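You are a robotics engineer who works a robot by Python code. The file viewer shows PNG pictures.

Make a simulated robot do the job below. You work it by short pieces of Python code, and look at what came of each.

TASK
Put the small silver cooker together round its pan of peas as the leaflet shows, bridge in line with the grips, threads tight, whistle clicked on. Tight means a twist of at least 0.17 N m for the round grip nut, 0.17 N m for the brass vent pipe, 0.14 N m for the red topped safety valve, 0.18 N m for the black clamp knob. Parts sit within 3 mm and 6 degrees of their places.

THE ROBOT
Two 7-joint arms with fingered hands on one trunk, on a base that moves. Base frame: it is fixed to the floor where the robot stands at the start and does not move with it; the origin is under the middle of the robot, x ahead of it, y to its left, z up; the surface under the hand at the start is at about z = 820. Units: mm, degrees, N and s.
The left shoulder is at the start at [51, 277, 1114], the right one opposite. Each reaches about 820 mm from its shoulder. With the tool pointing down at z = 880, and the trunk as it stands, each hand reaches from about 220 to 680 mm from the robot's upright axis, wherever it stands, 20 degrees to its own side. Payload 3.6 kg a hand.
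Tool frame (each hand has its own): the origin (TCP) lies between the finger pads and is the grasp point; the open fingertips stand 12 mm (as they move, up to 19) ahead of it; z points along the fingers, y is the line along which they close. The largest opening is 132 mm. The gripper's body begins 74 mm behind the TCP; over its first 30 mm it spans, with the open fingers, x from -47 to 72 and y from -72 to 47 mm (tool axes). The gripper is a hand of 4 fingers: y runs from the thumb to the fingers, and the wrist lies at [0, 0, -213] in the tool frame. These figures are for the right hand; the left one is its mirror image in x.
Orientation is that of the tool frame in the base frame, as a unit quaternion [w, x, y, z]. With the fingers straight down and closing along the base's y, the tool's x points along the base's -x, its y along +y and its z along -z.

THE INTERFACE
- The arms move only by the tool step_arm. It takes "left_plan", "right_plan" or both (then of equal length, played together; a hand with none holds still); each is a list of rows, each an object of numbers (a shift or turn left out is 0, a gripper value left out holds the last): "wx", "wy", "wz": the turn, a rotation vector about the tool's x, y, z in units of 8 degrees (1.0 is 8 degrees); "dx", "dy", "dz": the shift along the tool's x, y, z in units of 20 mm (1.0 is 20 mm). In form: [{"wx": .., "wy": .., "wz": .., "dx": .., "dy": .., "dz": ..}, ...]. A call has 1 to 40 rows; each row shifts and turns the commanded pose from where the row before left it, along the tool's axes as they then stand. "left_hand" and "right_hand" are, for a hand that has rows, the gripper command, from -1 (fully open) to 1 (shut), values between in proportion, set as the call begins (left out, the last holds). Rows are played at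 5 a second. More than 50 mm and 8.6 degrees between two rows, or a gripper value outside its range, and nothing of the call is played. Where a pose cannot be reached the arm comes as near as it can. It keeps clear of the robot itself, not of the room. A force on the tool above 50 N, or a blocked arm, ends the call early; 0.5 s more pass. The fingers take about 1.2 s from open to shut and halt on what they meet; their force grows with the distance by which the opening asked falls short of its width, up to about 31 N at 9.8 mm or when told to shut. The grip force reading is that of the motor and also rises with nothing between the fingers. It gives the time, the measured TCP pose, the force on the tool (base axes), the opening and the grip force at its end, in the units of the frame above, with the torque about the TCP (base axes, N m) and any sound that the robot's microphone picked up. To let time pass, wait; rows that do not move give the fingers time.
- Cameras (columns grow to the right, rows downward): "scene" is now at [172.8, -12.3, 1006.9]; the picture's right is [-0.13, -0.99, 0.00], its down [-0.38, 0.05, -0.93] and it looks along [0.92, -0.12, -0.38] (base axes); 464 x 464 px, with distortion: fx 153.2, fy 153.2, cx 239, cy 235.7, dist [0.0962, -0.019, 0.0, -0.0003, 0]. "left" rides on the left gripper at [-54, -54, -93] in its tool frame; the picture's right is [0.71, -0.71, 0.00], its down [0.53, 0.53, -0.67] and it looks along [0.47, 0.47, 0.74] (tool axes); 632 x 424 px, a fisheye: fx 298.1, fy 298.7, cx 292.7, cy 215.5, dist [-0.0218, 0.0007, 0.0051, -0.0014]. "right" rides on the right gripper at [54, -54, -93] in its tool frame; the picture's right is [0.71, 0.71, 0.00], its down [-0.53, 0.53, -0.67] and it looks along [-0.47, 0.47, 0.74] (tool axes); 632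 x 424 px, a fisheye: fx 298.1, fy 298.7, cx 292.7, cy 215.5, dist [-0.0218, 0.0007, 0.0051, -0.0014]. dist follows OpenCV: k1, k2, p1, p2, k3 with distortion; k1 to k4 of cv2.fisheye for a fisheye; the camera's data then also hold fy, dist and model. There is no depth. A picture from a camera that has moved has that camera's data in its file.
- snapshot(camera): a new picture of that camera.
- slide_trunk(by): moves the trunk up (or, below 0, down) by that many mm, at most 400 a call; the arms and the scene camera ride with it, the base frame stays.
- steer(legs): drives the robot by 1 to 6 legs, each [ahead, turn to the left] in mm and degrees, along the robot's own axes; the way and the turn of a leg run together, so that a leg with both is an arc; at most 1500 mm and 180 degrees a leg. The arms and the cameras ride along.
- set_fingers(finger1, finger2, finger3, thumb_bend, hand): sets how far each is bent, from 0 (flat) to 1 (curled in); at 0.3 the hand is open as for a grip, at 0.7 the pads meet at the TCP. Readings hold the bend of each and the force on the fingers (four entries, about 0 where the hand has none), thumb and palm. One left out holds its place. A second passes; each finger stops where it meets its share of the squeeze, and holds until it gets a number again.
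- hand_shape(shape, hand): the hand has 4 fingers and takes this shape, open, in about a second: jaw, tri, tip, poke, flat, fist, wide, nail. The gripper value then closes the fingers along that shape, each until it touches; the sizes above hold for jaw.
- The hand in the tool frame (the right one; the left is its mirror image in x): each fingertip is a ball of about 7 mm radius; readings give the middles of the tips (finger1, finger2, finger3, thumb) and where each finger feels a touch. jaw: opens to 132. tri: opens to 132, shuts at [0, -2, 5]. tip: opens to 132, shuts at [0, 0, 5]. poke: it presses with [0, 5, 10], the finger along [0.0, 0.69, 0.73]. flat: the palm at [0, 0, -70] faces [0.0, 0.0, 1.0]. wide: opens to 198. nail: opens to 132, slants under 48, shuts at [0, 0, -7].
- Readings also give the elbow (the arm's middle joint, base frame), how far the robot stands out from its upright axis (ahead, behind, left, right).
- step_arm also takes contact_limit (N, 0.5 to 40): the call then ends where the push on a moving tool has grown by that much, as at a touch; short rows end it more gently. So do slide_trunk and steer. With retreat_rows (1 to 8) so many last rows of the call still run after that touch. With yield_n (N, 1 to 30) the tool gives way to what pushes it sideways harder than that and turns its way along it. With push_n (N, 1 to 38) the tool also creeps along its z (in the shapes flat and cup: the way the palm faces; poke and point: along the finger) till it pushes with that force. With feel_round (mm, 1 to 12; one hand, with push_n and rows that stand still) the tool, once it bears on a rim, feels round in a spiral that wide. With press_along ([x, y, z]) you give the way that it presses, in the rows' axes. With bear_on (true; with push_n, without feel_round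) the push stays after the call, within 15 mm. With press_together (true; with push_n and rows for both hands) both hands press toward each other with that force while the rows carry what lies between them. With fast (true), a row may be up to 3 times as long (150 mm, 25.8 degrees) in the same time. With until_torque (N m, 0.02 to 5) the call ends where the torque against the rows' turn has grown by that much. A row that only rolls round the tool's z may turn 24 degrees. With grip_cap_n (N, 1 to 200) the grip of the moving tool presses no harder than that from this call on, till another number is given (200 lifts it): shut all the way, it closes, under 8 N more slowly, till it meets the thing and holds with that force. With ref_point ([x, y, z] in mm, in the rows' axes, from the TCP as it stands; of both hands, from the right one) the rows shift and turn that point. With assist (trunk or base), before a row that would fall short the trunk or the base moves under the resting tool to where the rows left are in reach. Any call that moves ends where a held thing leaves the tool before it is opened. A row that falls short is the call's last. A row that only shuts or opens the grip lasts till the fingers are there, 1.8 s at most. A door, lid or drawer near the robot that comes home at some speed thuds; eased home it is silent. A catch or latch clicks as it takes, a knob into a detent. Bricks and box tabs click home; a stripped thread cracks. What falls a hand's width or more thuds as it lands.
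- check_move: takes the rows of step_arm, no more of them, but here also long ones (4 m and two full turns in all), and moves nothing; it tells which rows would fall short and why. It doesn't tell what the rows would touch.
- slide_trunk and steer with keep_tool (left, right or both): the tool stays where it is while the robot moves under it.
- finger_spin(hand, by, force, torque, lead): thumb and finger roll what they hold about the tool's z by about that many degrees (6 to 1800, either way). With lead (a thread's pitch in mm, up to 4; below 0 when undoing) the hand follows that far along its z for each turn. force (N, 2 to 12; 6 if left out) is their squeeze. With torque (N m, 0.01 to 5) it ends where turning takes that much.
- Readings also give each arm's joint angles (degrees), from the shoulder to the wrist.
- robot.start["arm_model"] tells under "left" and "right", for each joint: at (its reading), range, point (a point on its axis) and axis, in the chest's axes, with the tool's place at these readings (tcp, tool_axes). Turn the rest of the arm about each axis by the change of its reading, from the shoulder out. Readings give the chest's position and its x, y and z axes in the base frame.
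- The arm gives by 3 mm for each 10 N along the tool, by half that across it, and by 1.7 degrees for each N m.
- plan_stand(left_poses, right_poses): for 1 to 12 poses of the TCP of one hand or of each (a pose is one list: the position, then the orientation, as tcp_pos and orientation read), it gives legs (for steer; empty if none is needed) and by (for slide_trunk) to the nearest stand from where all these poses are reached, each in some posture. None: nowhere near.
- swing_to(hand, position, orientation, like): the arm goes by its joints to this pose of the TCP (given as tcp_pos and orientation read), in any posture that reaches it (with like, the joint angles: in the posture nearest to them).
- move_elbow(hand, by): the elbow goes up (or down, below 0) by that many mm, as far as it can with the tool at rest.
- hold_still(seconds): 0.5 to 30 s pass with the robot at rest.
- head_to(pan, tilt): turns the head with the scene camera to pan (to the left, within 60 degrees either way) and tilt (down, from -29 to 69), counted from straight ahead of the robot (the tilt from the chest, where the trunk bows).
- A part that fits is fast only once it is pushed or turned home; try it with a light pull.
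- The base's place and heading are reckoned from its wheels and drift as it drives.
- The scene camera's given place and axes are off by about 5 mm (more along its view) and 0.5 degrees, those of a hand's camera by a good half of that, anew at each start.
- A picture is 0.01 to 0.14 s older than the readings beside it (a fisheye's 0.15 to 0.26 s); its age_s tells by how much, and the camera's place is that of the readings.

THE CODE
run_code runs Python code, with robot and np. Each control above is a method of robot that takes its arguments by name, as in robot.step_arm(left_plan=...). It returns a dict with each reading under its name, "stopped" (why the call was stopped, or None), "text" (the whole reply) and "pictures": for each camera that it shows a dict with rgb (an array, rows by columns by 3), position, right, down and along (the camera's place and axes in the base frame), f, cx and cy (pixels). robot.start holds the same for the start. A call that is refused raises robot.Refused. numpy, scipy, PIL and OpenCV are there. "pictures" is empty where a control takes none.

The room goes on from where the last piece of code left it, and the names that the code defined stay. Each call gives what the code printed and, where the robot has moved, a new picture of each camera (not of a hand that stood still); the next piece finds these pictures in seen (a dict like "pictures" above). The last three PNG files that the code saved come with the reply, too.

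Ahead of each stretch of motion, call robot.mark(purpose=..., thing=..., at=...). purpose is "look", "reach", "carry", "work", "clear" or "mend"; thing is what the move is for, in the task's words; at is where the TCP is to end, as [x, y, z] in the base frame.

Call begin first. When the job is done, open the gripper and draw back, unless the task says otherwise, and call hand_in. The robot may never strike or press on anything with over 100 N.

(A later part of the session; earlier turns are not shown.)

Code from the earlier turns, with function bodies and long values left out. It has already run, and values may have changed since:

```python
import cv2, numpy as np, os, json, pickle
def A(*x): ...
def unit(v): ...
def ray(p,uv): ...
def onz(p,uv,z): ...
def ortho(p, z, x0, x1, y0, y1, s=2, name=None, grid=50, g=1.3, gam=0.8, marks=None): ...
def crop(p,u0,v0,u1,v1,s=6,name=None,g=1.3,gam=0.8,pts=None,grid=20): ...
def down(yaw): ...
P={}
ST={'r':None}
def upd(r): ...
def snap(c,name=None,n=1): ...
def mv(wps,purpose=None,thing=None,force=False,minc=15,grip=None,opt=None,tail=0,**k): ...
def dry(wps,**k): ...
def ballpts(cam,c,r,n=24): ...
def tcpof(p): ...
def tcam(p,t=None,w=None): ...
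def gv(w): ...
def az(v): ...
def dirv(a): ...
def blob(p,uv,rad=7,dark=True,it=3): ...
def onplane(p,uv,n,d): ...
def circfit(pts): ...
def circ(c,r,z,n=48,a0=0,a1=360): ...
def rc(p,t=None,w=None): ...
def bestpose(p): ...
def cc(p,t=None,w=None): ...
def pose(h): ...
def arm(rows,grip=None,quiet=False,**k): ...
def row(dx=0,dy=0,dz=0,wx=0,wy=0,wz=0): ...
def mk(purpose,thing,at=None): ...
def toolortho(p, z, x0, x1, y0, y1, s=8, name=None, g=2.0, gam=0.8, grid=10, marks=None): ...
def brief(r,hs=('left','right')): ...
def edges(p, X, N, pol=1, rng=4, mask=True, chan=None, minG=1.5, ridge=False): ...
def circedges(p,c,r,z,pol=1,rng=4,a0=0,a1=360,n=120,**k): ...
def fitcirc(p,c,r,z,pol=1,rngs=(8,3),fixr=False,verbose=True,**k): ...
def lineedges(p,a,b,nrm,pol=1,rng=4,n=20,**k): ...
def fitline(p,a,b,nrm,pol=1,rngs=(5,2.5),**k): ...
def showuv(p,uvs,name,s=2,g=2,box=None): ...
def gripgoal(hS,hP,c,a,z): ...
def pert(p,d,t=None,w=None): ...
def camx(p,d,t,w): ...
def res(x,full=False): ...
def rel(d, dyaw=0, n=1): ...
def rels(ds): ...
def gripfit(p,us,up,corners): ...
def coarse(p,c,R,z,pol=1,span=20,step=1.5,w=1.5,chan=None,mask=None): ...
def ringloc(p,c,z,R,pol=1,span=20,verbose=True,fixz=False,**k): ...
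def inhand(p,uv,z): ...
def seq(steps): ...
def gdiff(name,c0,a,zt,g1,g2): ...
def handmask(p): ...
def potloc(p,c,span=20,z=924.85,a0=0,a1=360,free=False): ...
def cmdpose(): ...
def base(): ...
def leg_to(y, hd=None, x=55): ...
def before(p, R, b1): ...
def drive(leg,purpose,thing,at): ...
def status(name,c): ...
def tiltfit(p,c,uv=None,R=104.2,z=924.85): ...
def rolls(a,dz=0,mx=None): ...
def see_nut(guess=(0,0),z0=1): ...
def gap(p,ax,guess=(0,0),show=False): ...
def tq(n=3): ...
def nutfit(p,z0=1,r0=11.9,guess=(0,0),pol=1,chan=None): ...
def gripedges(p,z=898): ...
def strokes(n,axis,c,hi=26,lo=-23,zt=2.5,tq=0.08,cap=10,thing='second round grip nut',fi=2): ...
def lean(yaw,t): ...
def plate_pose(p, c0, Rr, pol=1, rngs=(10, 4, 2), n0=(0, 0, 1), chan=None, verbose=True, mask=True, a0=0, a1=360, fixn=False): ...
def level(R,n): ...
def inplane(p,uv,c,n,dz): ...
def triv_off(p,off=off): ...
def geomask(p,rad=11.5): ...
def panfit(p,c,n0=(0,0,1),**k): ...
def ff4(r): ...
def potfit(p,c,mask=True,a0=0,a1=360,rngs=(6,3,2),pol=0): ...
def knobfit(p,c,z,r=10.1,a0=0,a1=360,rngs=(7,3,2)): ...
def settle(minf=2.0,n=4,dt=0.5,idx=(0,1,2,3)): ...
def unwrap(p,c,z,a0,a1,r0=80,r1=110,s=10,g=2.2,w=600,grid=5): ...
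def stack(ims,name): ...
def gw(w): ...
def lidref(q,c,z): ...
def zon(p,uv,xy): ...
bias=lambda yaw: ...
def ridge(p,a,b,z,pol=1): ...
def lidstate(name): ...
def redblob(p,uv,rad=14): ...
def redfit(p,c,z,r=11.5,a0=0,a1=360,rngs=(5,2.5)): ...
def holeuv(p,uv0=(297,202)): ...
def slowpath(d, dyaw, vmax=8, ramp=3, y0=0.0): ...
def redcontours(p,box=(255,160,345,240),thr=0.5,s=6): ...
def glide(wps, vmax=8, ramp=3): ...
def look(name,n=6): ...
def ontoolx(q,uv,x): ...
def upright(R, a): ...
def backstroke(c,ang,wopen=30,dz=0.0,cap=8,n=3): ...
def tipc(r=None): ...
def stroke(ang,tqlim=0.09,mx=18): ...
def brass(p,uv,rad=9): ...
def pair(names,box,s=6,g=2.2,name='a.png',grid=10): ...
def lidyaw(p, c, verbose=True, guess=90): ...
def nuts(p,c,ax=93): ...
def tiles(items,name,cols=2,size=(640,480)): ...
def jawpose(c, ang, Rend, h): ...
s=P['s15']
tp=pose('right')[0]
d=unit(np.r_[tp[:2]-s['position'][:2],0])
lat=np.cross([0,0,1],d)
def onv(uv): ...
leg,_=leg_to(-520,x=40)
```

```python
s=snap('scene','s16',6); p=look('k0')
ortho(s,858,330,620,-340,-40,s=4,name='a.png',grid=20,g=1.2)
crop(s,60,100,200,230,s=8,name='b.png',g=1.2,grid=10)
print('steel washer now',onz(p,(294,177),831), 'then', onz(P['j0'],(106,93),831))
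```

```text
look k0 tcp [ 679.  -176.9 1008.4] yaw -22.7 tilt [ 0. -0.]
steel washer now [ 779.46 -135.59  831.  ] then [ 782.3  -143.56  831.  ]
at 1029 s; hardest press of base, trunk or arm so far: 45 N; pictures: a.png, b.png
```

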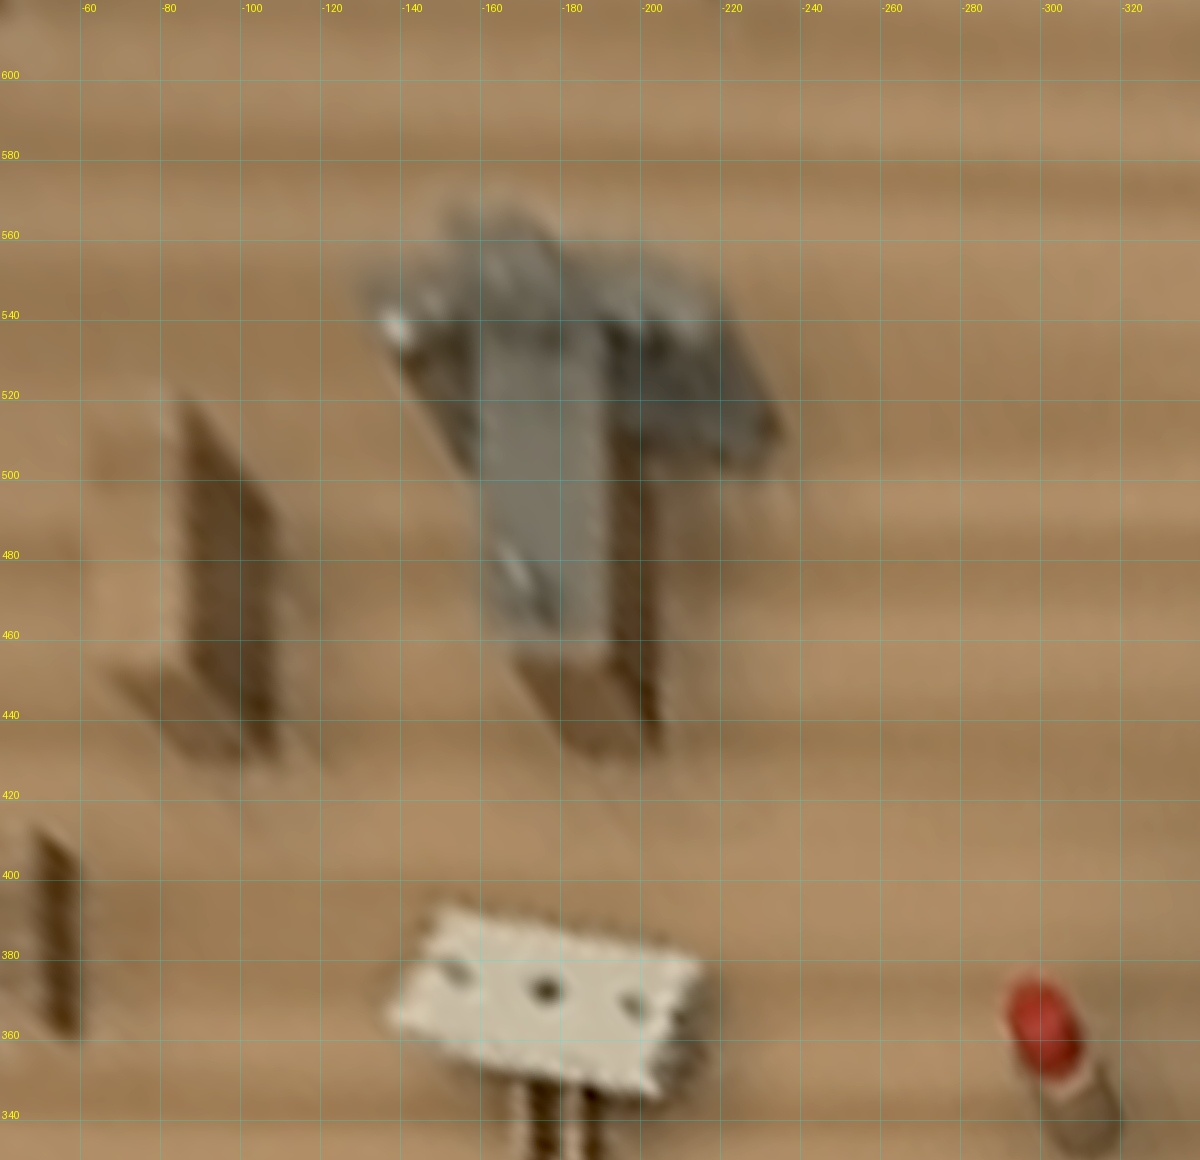

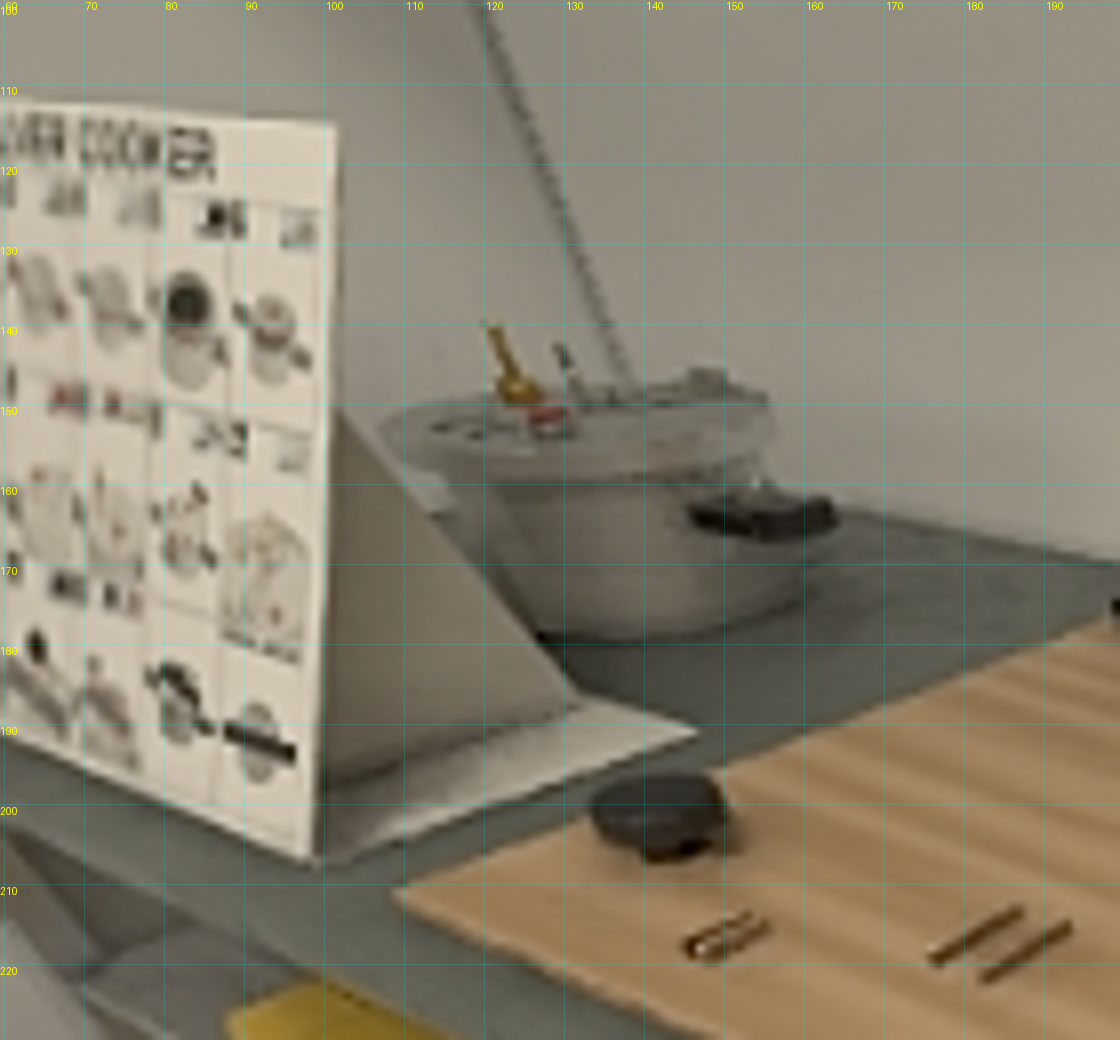

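```python
f=onz(s,(98.5,207.5),821); b=onz(s,(146.5,191),823); print(f,b)
rr=A(ray(s,A((101.3,115.)))).reshape(-1,3)[-1]; n=np.cross(unit(b-f),[0,0,1]); t=((f-s['position'])@n)/(rr@n); print('top corner',s['position']+t*rr)
print('stud',(lambda rr:s['position']+rr*((560-s['position'][1])/rr[1]))(A(ray(s,A((129.2,142.5)))).reshape(-1,3)[-1]))
r=mv([(A([590,-174,960]),down(-62)),(A([533,-172,903]),down(-90))],'reach','second jaw',grip=gv(38),tail=2)
p=look('k1')
ortho(p,852.6,430,580,-240,-100,s=7,name='a.png',grid=10,g=1.7)
```

```text
[307.54 327.44 821.  ] [497.03 329.44 823.  ]
top corner [ 455.48  329.   1088.56]
stud [630.43 560.   977.14]
clear: shelf 124 leaflet arm 398 hand 368 | elbow z 1245..1303 end [ 624. -414. 1246.] J [ 34.  93. -58. 108.  87. -64. 117.] err 0.0
t 1031.5 base [43.0, -527.0, 91.2] trunk -503.0
  right p [533.1, -171.1, 902.1] yaw -90.1 tilt [ 0.1 -0.2] F [1.1, -0.8, 0.5] T [0.0, 0.0, 0.01] w 38.2 g 0.1 jaw
     ff [0.0, 0.0, 0.0, 0.0, 0.0, 0.0] tips [[25.2, -0.3, 4.7], [-0.3, 25.4, 5.8], [-25.7, -0.2, 5.3], [0.2, -26.2, 4.9]] J [ 32  93 -56 109  86 -64 117] elb z 1247.4
  >> left_mean force: [0.25, 0.06, -0.44]
  >> right_mean force: [-0.45, 0.12, 0.01]
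  look k1 tcp [ 533.3 -171.7  901.8] yaw -90.0 tilt [ 0.1 -0.3]
at 1032 s; hardest press of base, trunk or arm so far: 45 N; pictures: scene, right, a.png
```

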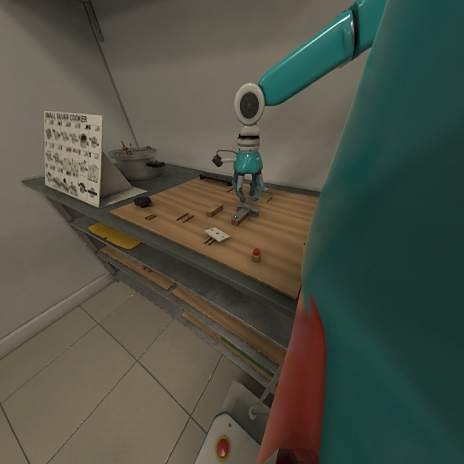

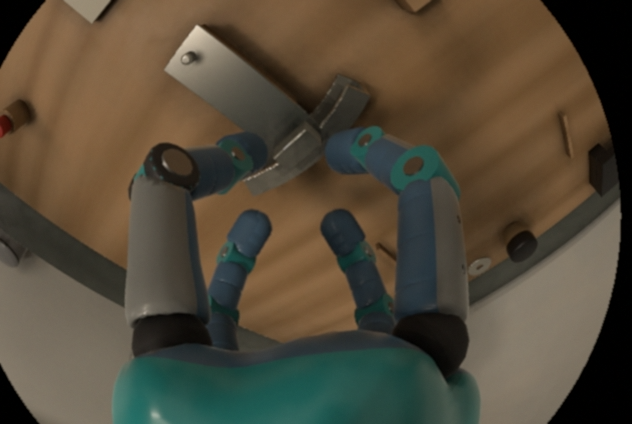

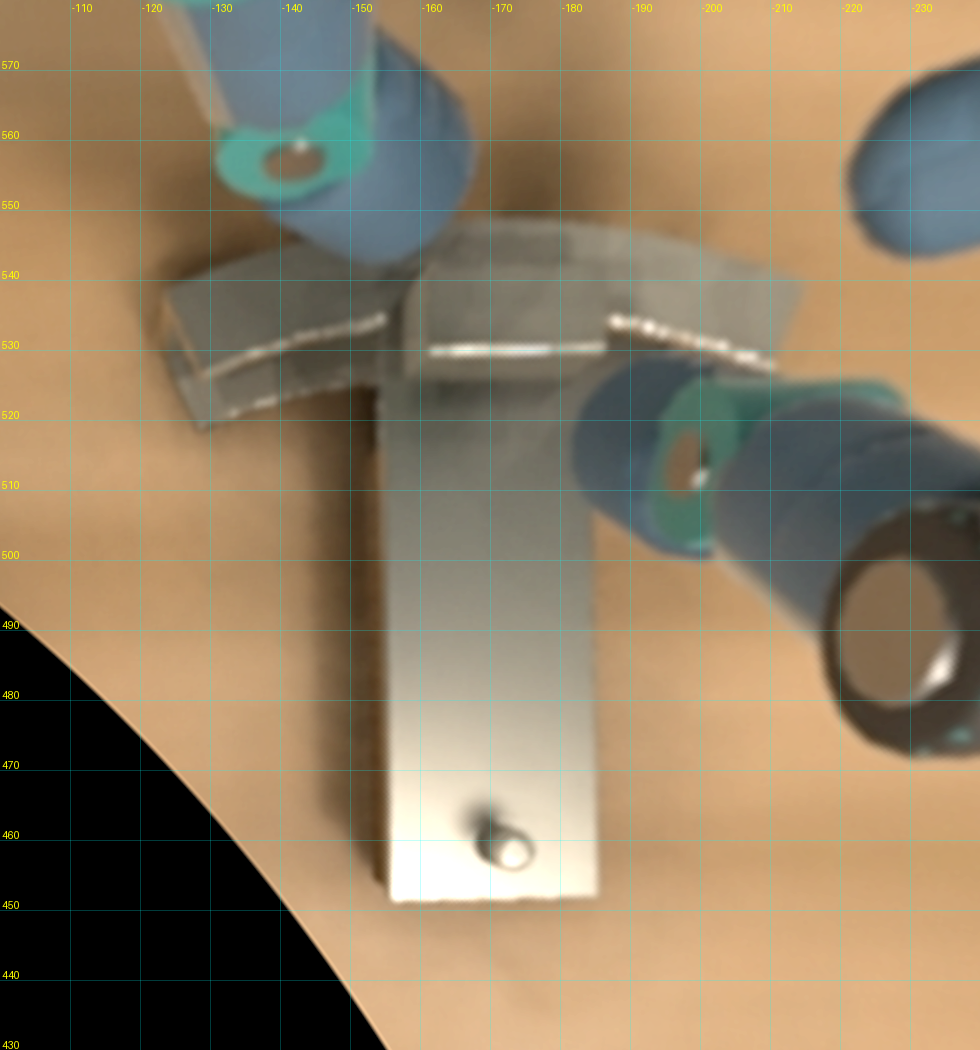

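```python
tgt=A([531.8,-168.9,0])+bias(-88.8); tgt[2]=871
mk('reach','second jaw',[tgt[0],tgt[1],866])
r=arm(glide([(tgt+A([0,0,12]),down(-88.8)),(tgt,down(-88.8))],vmax=8,ramp=2),quiet=True)
r=arm(seq([(0,0,-1.2)]*6),contact_limit=1.5)
p=look('k2')
toolortho(p,13.5,-60,60,-100,30,s=8,name='a.png',g=1.7)
```

```text
t 1034.9 base [43.0, -527.0, 91.2] trunk -503.0
  right p [532.6, -168.4, 866.2] yaw -88.9 tilt [-0.2  0.2] F [0.2, -0.2, 1.5] T [0.01, -0.01, 0.02] w 38.9 g 0.0 jaw
     ff [0.9, 0.0, 0.7, 0.0, 0.0, 0.1] tips [[26.0, 0.3, 4.7], [-0.3, 25.4, 5.8], [-25.7, -0.2, 5.3], [0.2, -26.2, 4.9]] J [ 30  89 -58 105  83 -61 116] elb z 1222.4
  >> right_touch: [[24.7, 3.4, 13.4], -, [-24.7, 3.3, 13.4], -]
  >> stopped in row 6 (right hand): the force on the tool changed by as much as was asked; the commanded pose now lies on the row's line, as far along as the tool got
  look k2 tcp [ 533.  -169.1  865.9] yaw -89.0 tilt [-0.1  0.2]
at 1035 s; hardest press of base, trunk or arm so far: 45 N; pictures: scene, right, a.png
```

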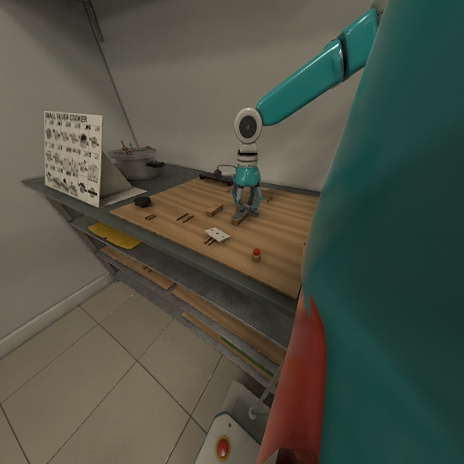

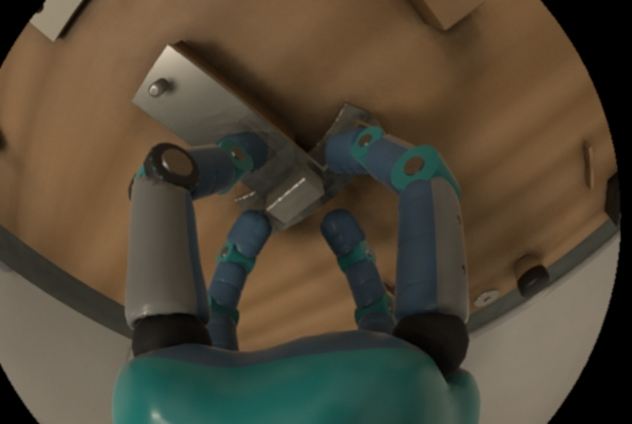

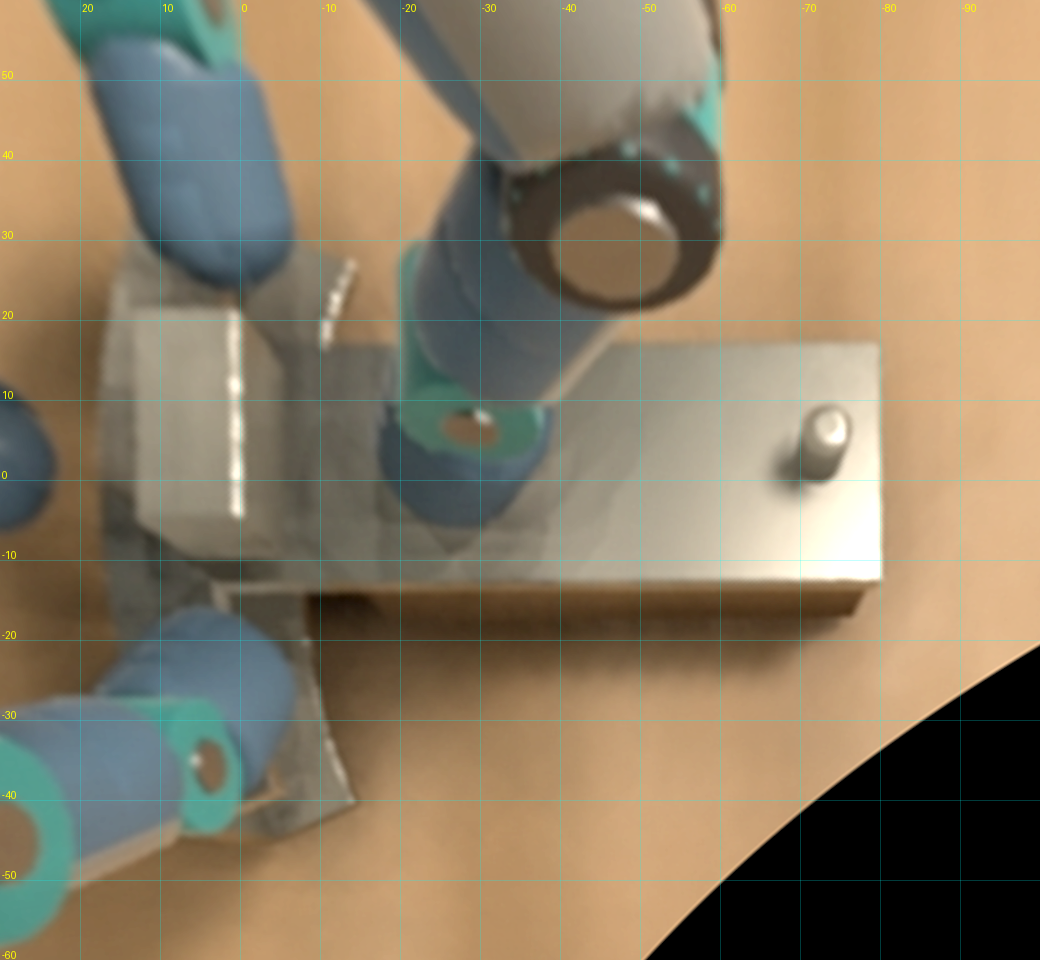

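```python
mk('reach','second jaw',[533,-172,867])
r=arm([row(dx=-1.0,dz=-1.2),row(dx=-1.7),row()],quiet=True)
r=arm([row()]*3,grip=1,grip_cap_n=12,quiet=True)
r=settle(2,n=3); brief(r,'right')
p=look('k3')
toolortho(p,14.6,-60,60,-100,30,s=8,name='a.png',g=1.7)
```

```text
t 1038.3 ff [11.6 10.  11.   9.6] w 12.9 g 11.8 F [-0.05, -0.09, 0.06] tips [[16.1, 0.5, 4.9], [-0.4, 10.8, 5.2], [-15.7, 0.6, 5.0], [-0.2, -9.5, 4.0]]
t 1038.3 base [43.0, -527.0, 91.1] trunk -503.0
  right p [533.2, -171.5, 867.1] yaw -88.9 tilt [-0.2  0.1] F [-1.0, 0.3, -1.2] T [-0.02, -0.03, 0.0] w 12.9 g 11.8 jaw
     ff [11.6, 10.0, 11.0, 0.0, 9.6, 0.0] tips [[16.1, 0.5, 4.9], [-0.4, 10.8, 5.2], [-15.7, 0.6, 5.0], [-0.2, -9.5, 4.0]] J [ 30  89 -58 106  83 -61 116] elb z 1222.5
  >> left_mean force: [-0.27, -0.25, -0.5]
  >> right_mean force: [-0.05, -0.09, 0.06]
  >> right_touch: [[12.1, -0.6, 4.4], [1.0, 6.5, 5.6], [-12.2, 0.0, 5.5], [-0.3, -5.1, 3.6]]
  look k3 tcp [ 533.2 -171.7  866.7] yaw -89.0 tilt [-0.2  0.1]
at 1038 s; hardest press of base, trunk or arm so far: 45 N; pictures: scene, right, a.png
```

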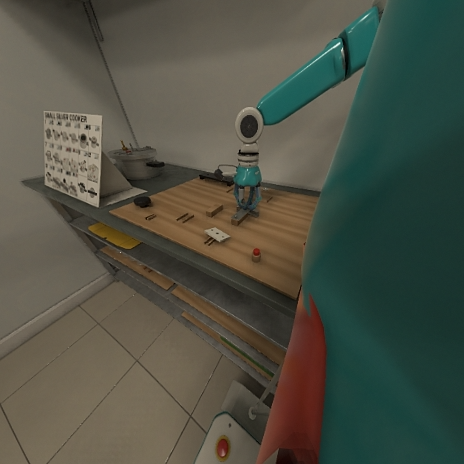

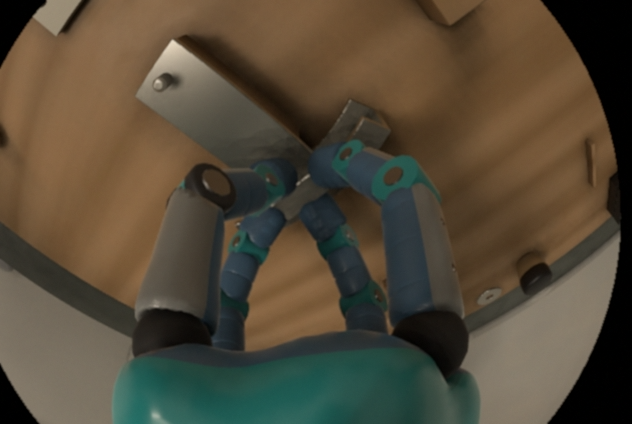

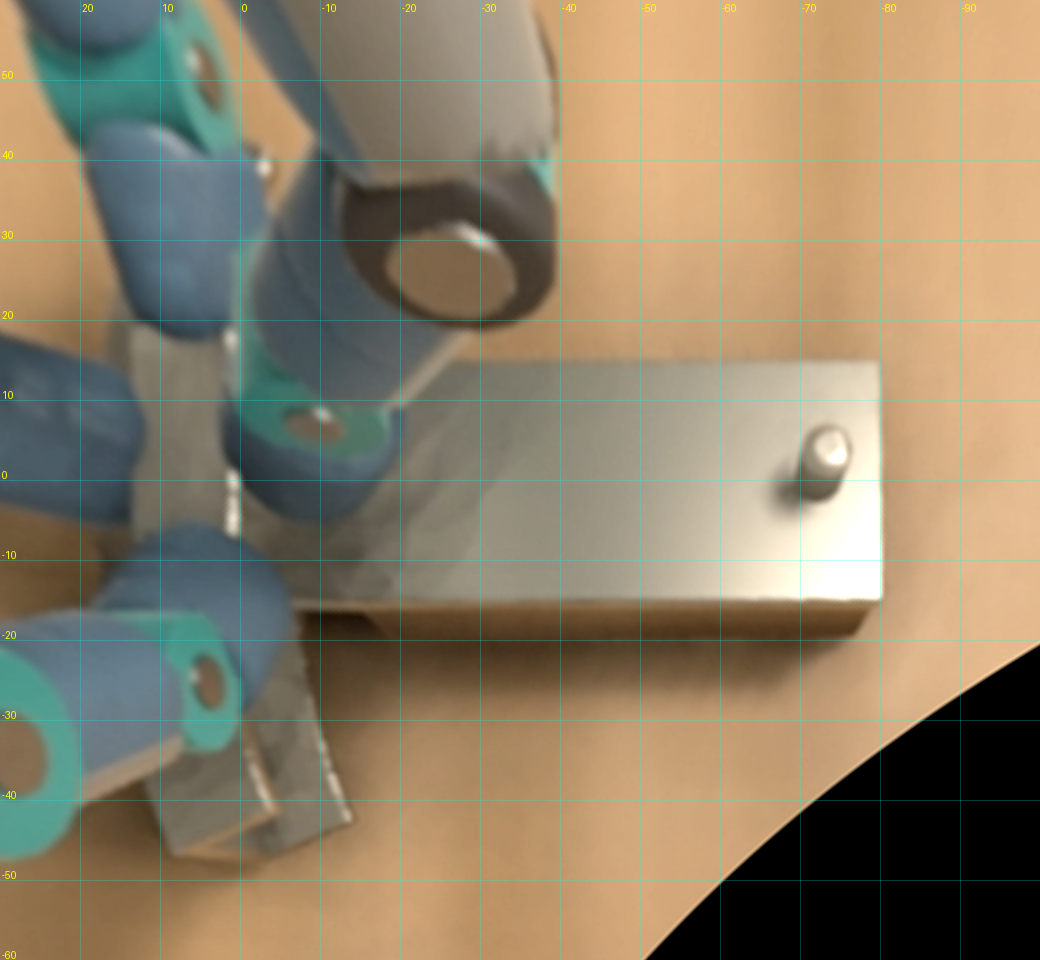

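```python
mk('carry','second jaw',[533,-172,903])
r=arm(seq([(0,0,2),(0,0,4),(0,0,6),(0,0,8),(0,0,8),(0,0,8)])+[row()]*2,contact_limit=5)
p=look('k4')
toolortho(p,14.6,-60,60,-100,30,s=8,name='a.png',g=1.7)
```

```text
t 1040.5 base [43.0, -527.0, 91.1] trunk -503.0
  right p [533.9, -171.9, 904.3] yaw -88.6 tilt [-0.1  0.1] F [0.7, -0.3, -0.7] T [-0.02, -0.02, -0.03] w 12.9 g 11.7 jaw
     ff [11.4, 9.9, 11.0, 0.1, 9.7, 0.1] tips [[16.1, 0.5, 4.9], [-0.4, 10.8, 5.2], [-15.7, 0.6, 5.0], [-0.2, -9.5, 4.0]] J [ 32  94 -56 109  87 -64 116] elb z 1247.1
  >> left_mean force: [-0.13, -0.44, 0.58]
  >> right_mean force: [-0.05, 0.1, -0.18]
  >> right_touch: [[11.9, -0.3, 5.6], [-0.6, 7.1, 4.7], [-12.2, 0.5, 5.1], [0.1, -5.5, 4.5]]
  look k4 tcp [ 533.3 -172.4  903.5] yaw -88.6 tilt [-0.1  0.1]
at 1041 s; hardest press of base, trunk or arm so far: 45 N; pictures: scene, right, a.png
```

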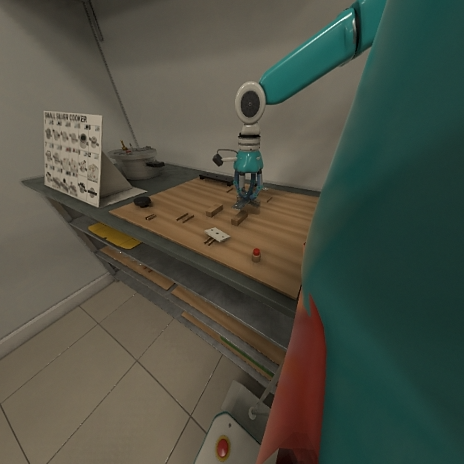

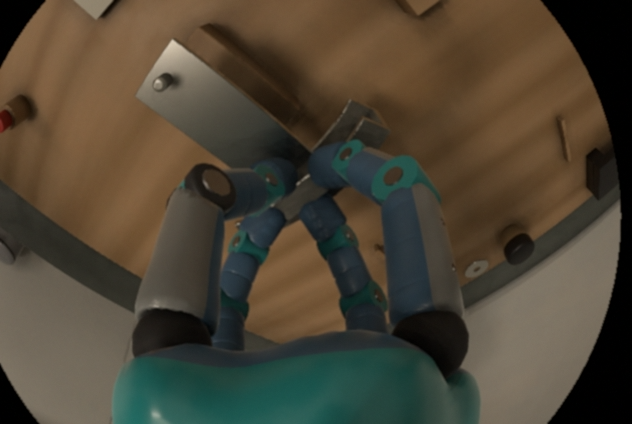

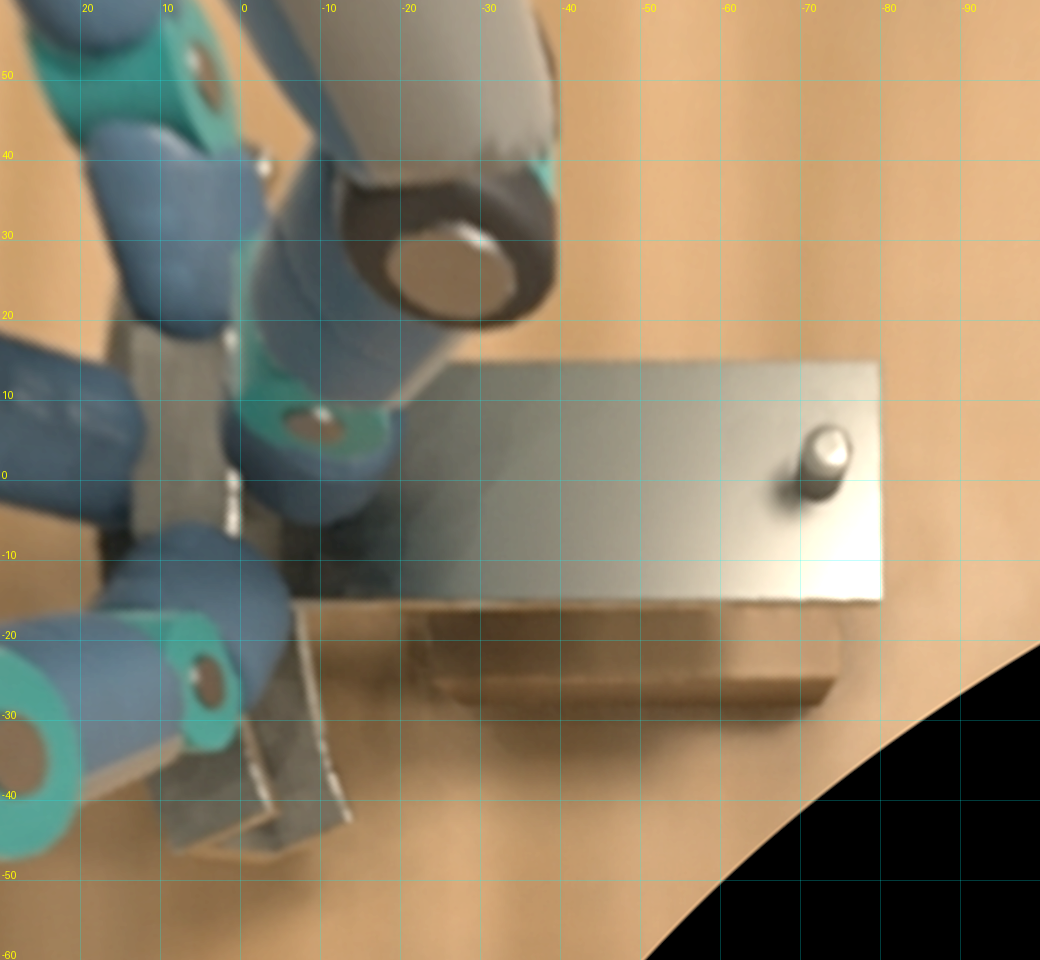

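```python
jd2=A([0,-1.,0]); jend2=A([0,-80.0,14.6])
mk('carry','second jaw',[575,-172,1020])
rows=glide([(A([542,-172,935]),down(-60)),(A([560,-172,985]),down(20)),(A([575,-172,1020]),down(93))],vmax=16,ramp=3); print(len(rows))
r=arm(rows)
leg,e=leg_to(178,x=40); print(leg,e)
```

```text
26
t 1046.2 base [43.0, -527.0, 91.1] trunk -503.0
  right p [574.1, -172.5, 1019.2] yaw 92.9 tilt [-0.   0.3] F [1.0, -0.6, -1.5] T [0.01, -0.01, -0.02] w 12.9 g 12.5 jaw
     ff [11.2, 9.9, 11.0, 0.1, 9.6, 0.1] tips [[16.1, 0.5, 4.9], [-0.4, 10.8, 5.2], [-15.7, 0.6, 5.0], [-0.2, -9.5, 4.0]] J [ 33 106 -45 107 102 -73 -78] elb z 1311.7
  >> right_touch: [[12.6, -0.4, 4.7], [0.1, 7.6, 4.6], [-12.3, -0.1, 5.4], [0.4, -4.7, 4.3]]
[705.0, -1.7123792877918333] [ 40.   177.99  89.39]
at 1046 s; hardest press of base, trunk or arm so far: 45 N; pictures: scene, right
```

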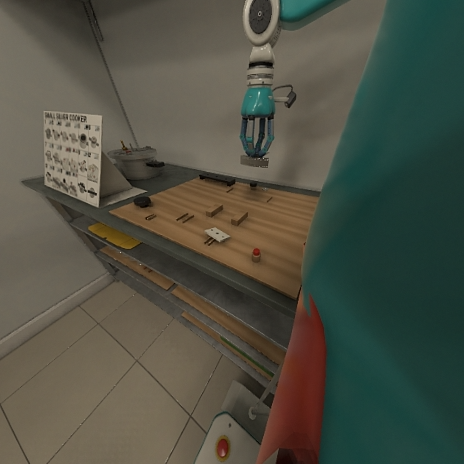

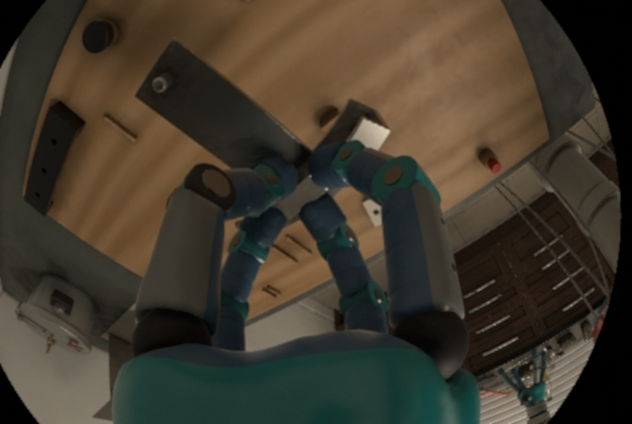

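```python
r=drive([705,-1.4],'carry','second jaw',[580,520,1020])
upd(robot.hold_still(seconds=0.5)); p=look('k5')
try:
    c,n=plate_pose(p,A([622,570,935.5]),108.1,pol=0,mask=geomask(p),fixn=True,rngs=(16,6,2))
except Exception as e: print(e)
ortho(p,935.5,470,780,420,720,s=3.5,name='a.png',grid=20,g=2.0)
```

```text
t 1050.5 base [36.3, 156.5, 89.5] trunk -503.0
  right p [583.1, 494.9, 1019.9] yaw 91.1 tilt [-0.   0.2] F [0.6, 0.0, -0.6] T [-0.01, 0.04, -0.05] w 13.5 g 12.4 jaw
     ff [11.1, 10.0, 11.0, 0.0, 10.2, 0.0] tips [[16.1, 0.5, 4.9], [-0.4, 10.8, 5.2], [-15.7, 0.6, 5.0], [-0.2, -9.5, 4.0]] J [ 33 106 -45 107 102 -73 -77] elb z 1312.9
  >> right_touch: [[12.1, 0.1, 5.4], [0.2, 7.5, 4.5], [-12.3, 0.1, 4.7], [-0.2, -4.8, 3.8]]
  look k5 tcp [ 582.6  495.4 1020.1] yaw 91.1 tilt [-0.   0.2]
  disc centre [627.09 568.11 935.82] tilt [ 0. -0.] n 64 med 0.09 | in tool [-71.56 -45.94  84.45]
at 1051 s; hardest press of base, trunk or arm so far: 45 N; pictures: scene, right, left, a.png
```

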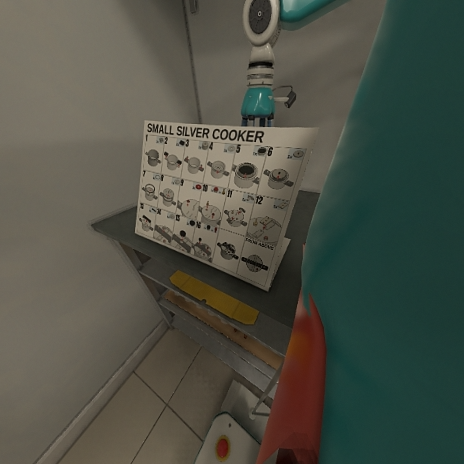

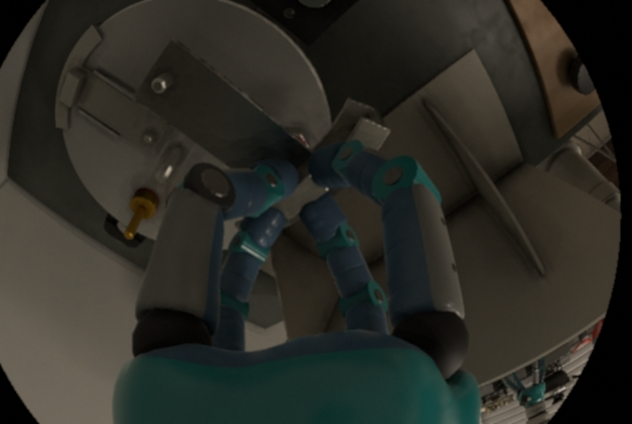

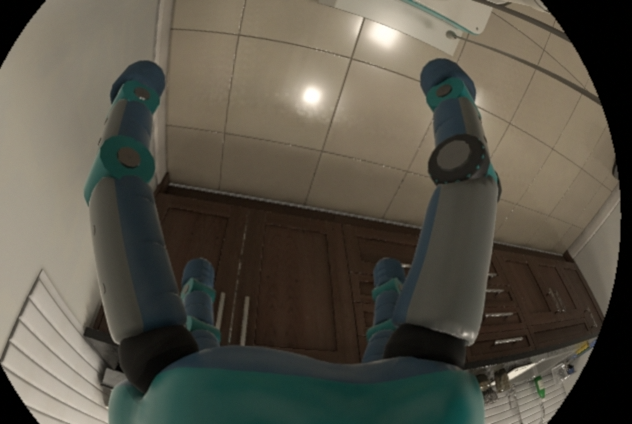

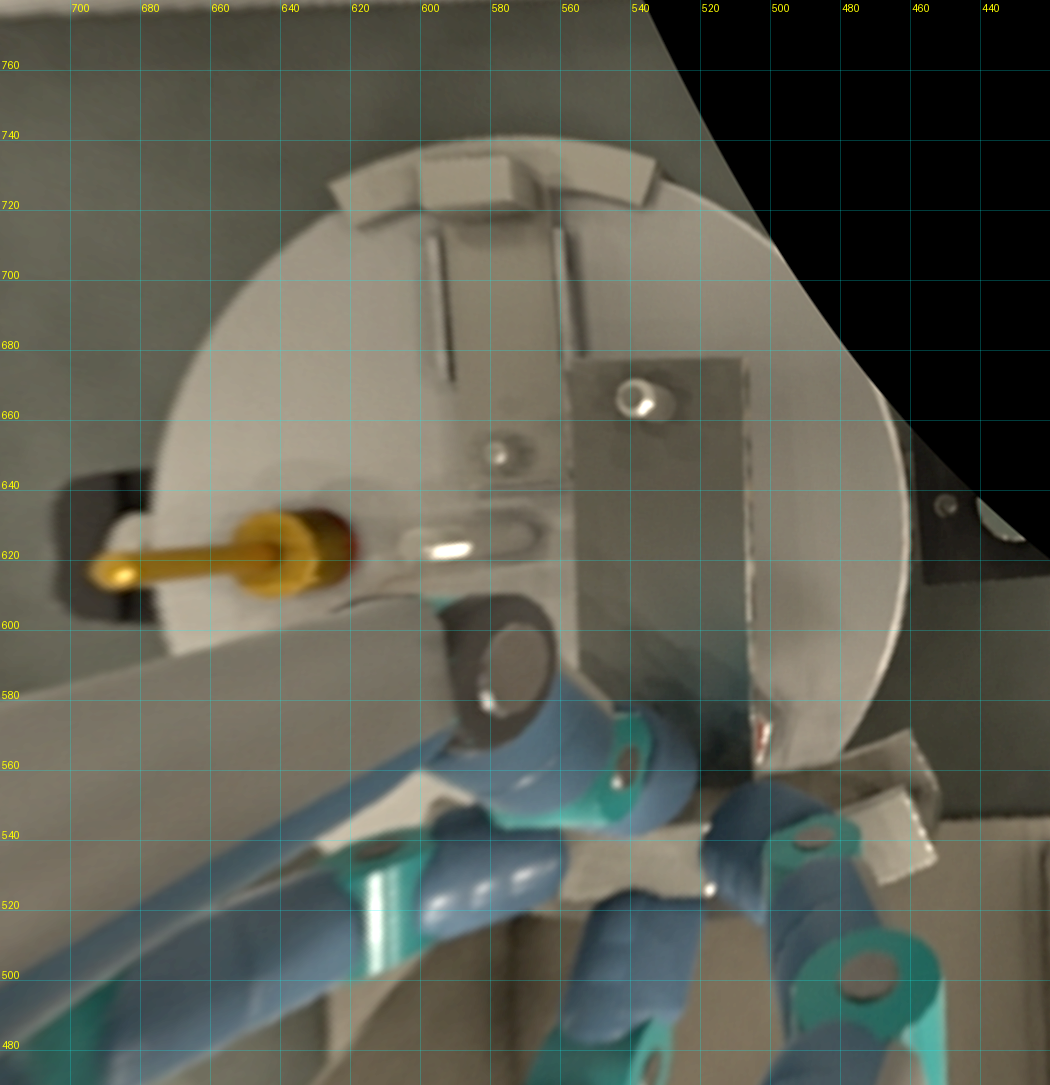

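```python
def jawpose2(c,ang,Rend,h):
    # ang: azimuth of the jaw's side; inner end at radius Rend, arm top h above the lid
    R=down(ang-90); return c+Rend*dirv(ang)+A([0,0,h])-R@jend2,R
ang=184.5
pj,Rj=jawpose2(c,ang,30,22); print(pj, Rj@jd2)
mk('carry','second jaw',pj)
rows=glide([(A([547,545,1011]),Rj),(pj+A([2,0,14]),Rj),(pj,Rj)],vmax=11,ramp=3)
r=arm(rows+[row()]*2)
p=look('k6')
c,n=plate_pose(p,c,108.1,pol=0,mask=geomask(p),fixn=True,rngs=(6,3,2))
ortho(p,c[2]+3,490,660,480,650,s=6,name='a.png',grid=10,g=2.2)
```

```text
[517.43 559.48 972.42] [1.   0.08 0.  ]
t 1054.7 base [36.3, 156.5, 89.5] trunk -503.0
  right p [517.0, 560.7, 971.1] yaw 94.5 tilt [0.2 0.1] F [0.3, 0.9, -0.7] T [0.04, 0.03, -0.04] w 13.4 g 11.6 jaw
     ff [11.2, 9.8, 11.0, 0.1, 9.8, 0.1] tips [[16.1, 0.5, 4.9], [-0.4, 10.8, 5.2], [-15.7, 0.6, 5.0], [-0.2, -9.5, 4.0]] J [ 41  85 -46 102  88 -82 -68] elb z 1229.9
  >> left_mean force: [0.16, -0.19, -0.3]
  >> right_mean force: [-0.14, 0.18, -0.74]
  >> right_touch: [[11.5, 0.2, 5.1], [0.2, 6.9, 4.6], [-12.0, -0.5, 5.6], [0.7, -5.3, 3.6]]
  look k6 tcp [517.1 560.6 971. ] yaw 94.5 tilt [0.3 0. ]
  disc centre [626.74 569.02 934.56] tilt [ 0. -0.] n 45 med 0.06 | in tool [   0.16 -109.74   36.98]
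at 1055 s; hardest press of base, trunk or arm so far: 45 N; pictures: scene, right, a.png
```

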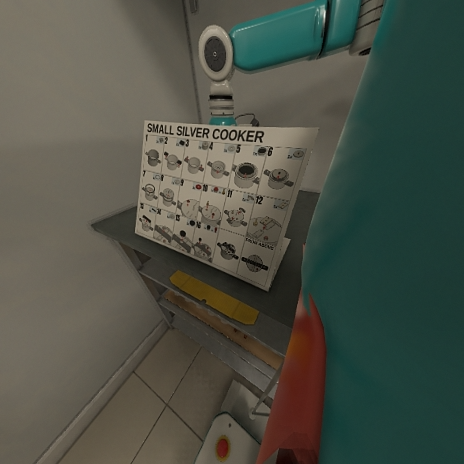

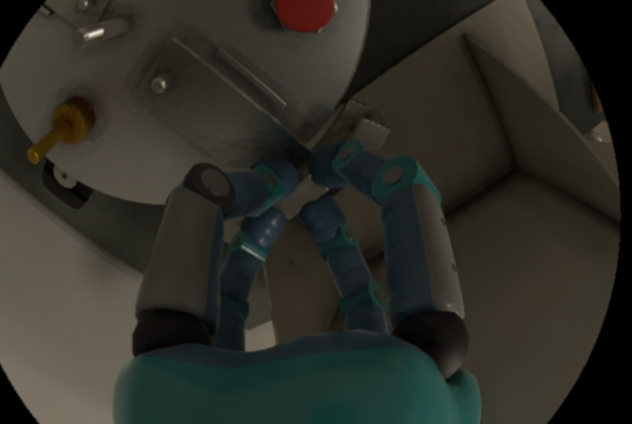

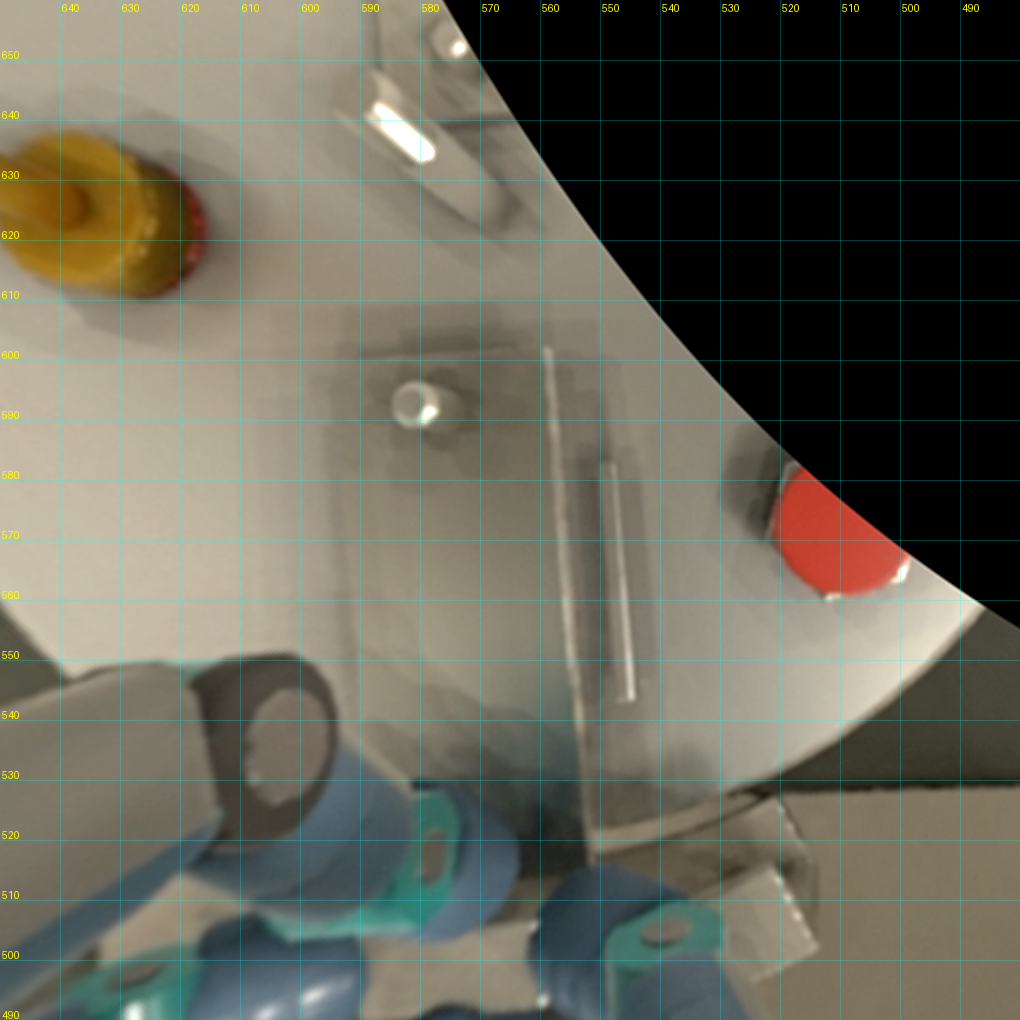

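```python
toolortho(p,33.98,-45,35,-125,5,s=9,name='a.png',g=2.4,grid=5)
toolortho(p,14.6,-45,35,-95,35,s=9,name='b.png',g=2.4,grid=5)
```

```text
at 1055 s; hardest press of base, trunk or arm so far: 45 N; pictures: a.png, b.png
```

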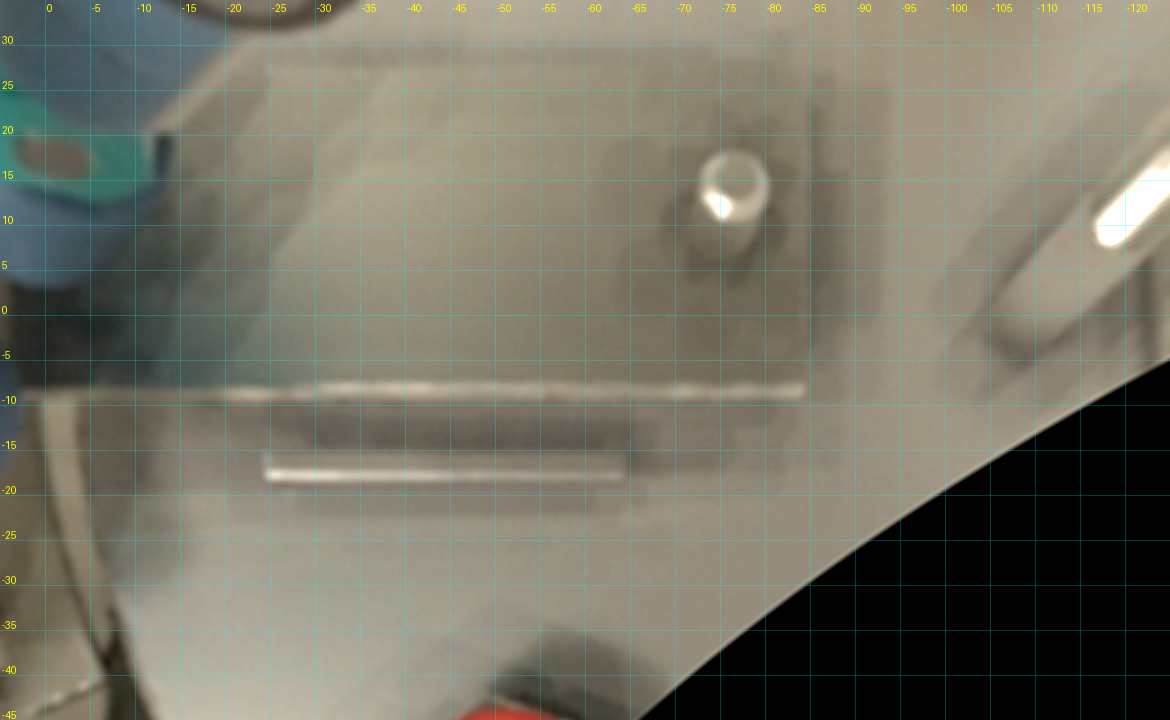

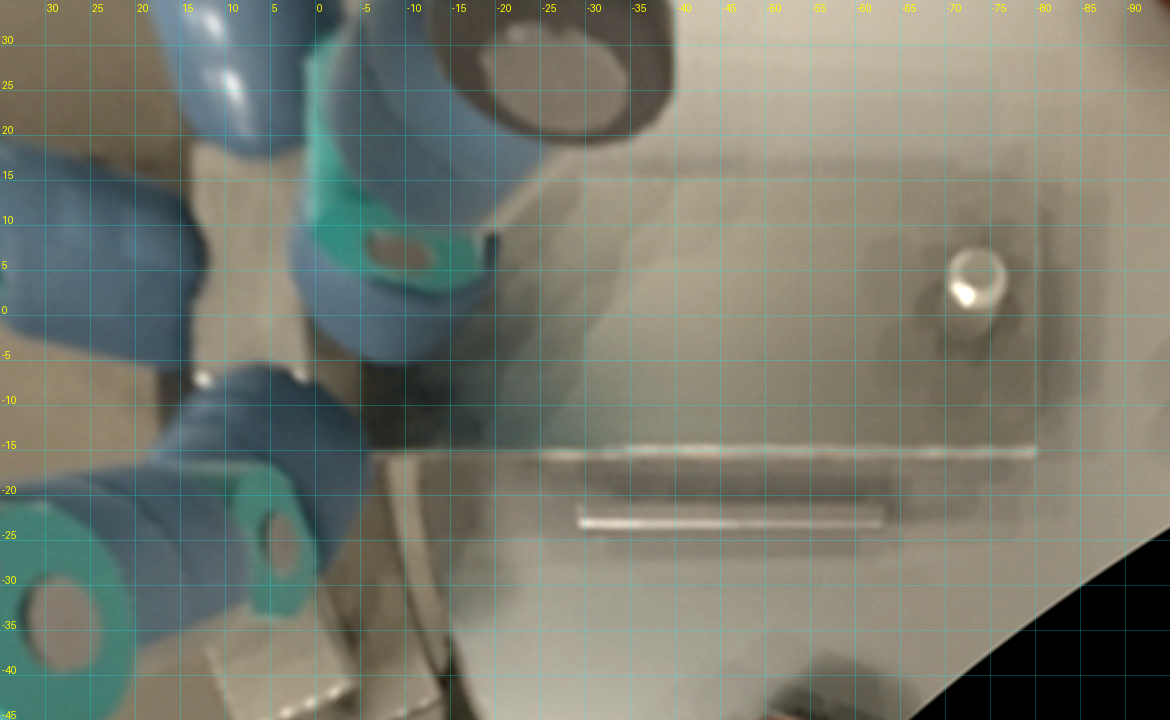

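```python
mk('carry','second jaw',[517,560.6,953])
r=arm([row(dz=d) for d in (2,3,3,3,2,1.5)]+[row()]*2,contact_limit=2.0)
p=look('k7')
c,n=plate_pose(p,c,108.1,pol=0,mask=geomask(p),fixn=True,rngs=(4,3,2))
h=(p['tR'].T@(c-p['tp']))[2]
toolortho(p,h-3,-55,35,-125,25,s=8,name='a.png',g=2.4,grid=5)
```

```text
t 1056.8 base [36.3, 156.5, 89.5] trunk -503.0
  right p [517.3, 560.4, 957.4] yaw 94.4 tilt [0.2 0.1] F [-0.3, 0.2, -1.4] T [0.0, 0.05, 0.01] w 13.3 g 11.7 jaw
     ff [11.2, 9.8, 11.0, 0.0, 9.7, 0.0] tips [[16.1, 0.5, 4.9], [-0.4, 10.8, 5.2], [-15.7, 0.6, 5.0], [-0.2, -9.5, 4.0]] J [ 40  84 -47 102  87 -80 -68] elb z 1221.4
  >> left_mean force: [-0.2, 0.1, -0.1]
  >> right_mean force: [-0.22, -0.15, -0.79]
  >> right_touch: [[12.2, -0.5, 4.5], [-0.1, 7.6, 5.3], [-12.0, 0.8, 4.1], [0.5, -5.0, 4.1]]
  look k7 tcp [517.9 559.8 957.3] yaw 94.4 tilt [0.3 0.1]
  disc centre [627.69 568.89 935.56] tilt [-0. -0.] n 42 med 0.06 | in tool [  -0.57 -110.08   22.33]
at 1057 s; hardest press of base, trunk or arm so far: 45 N; pictures: scene, right, a.png
```

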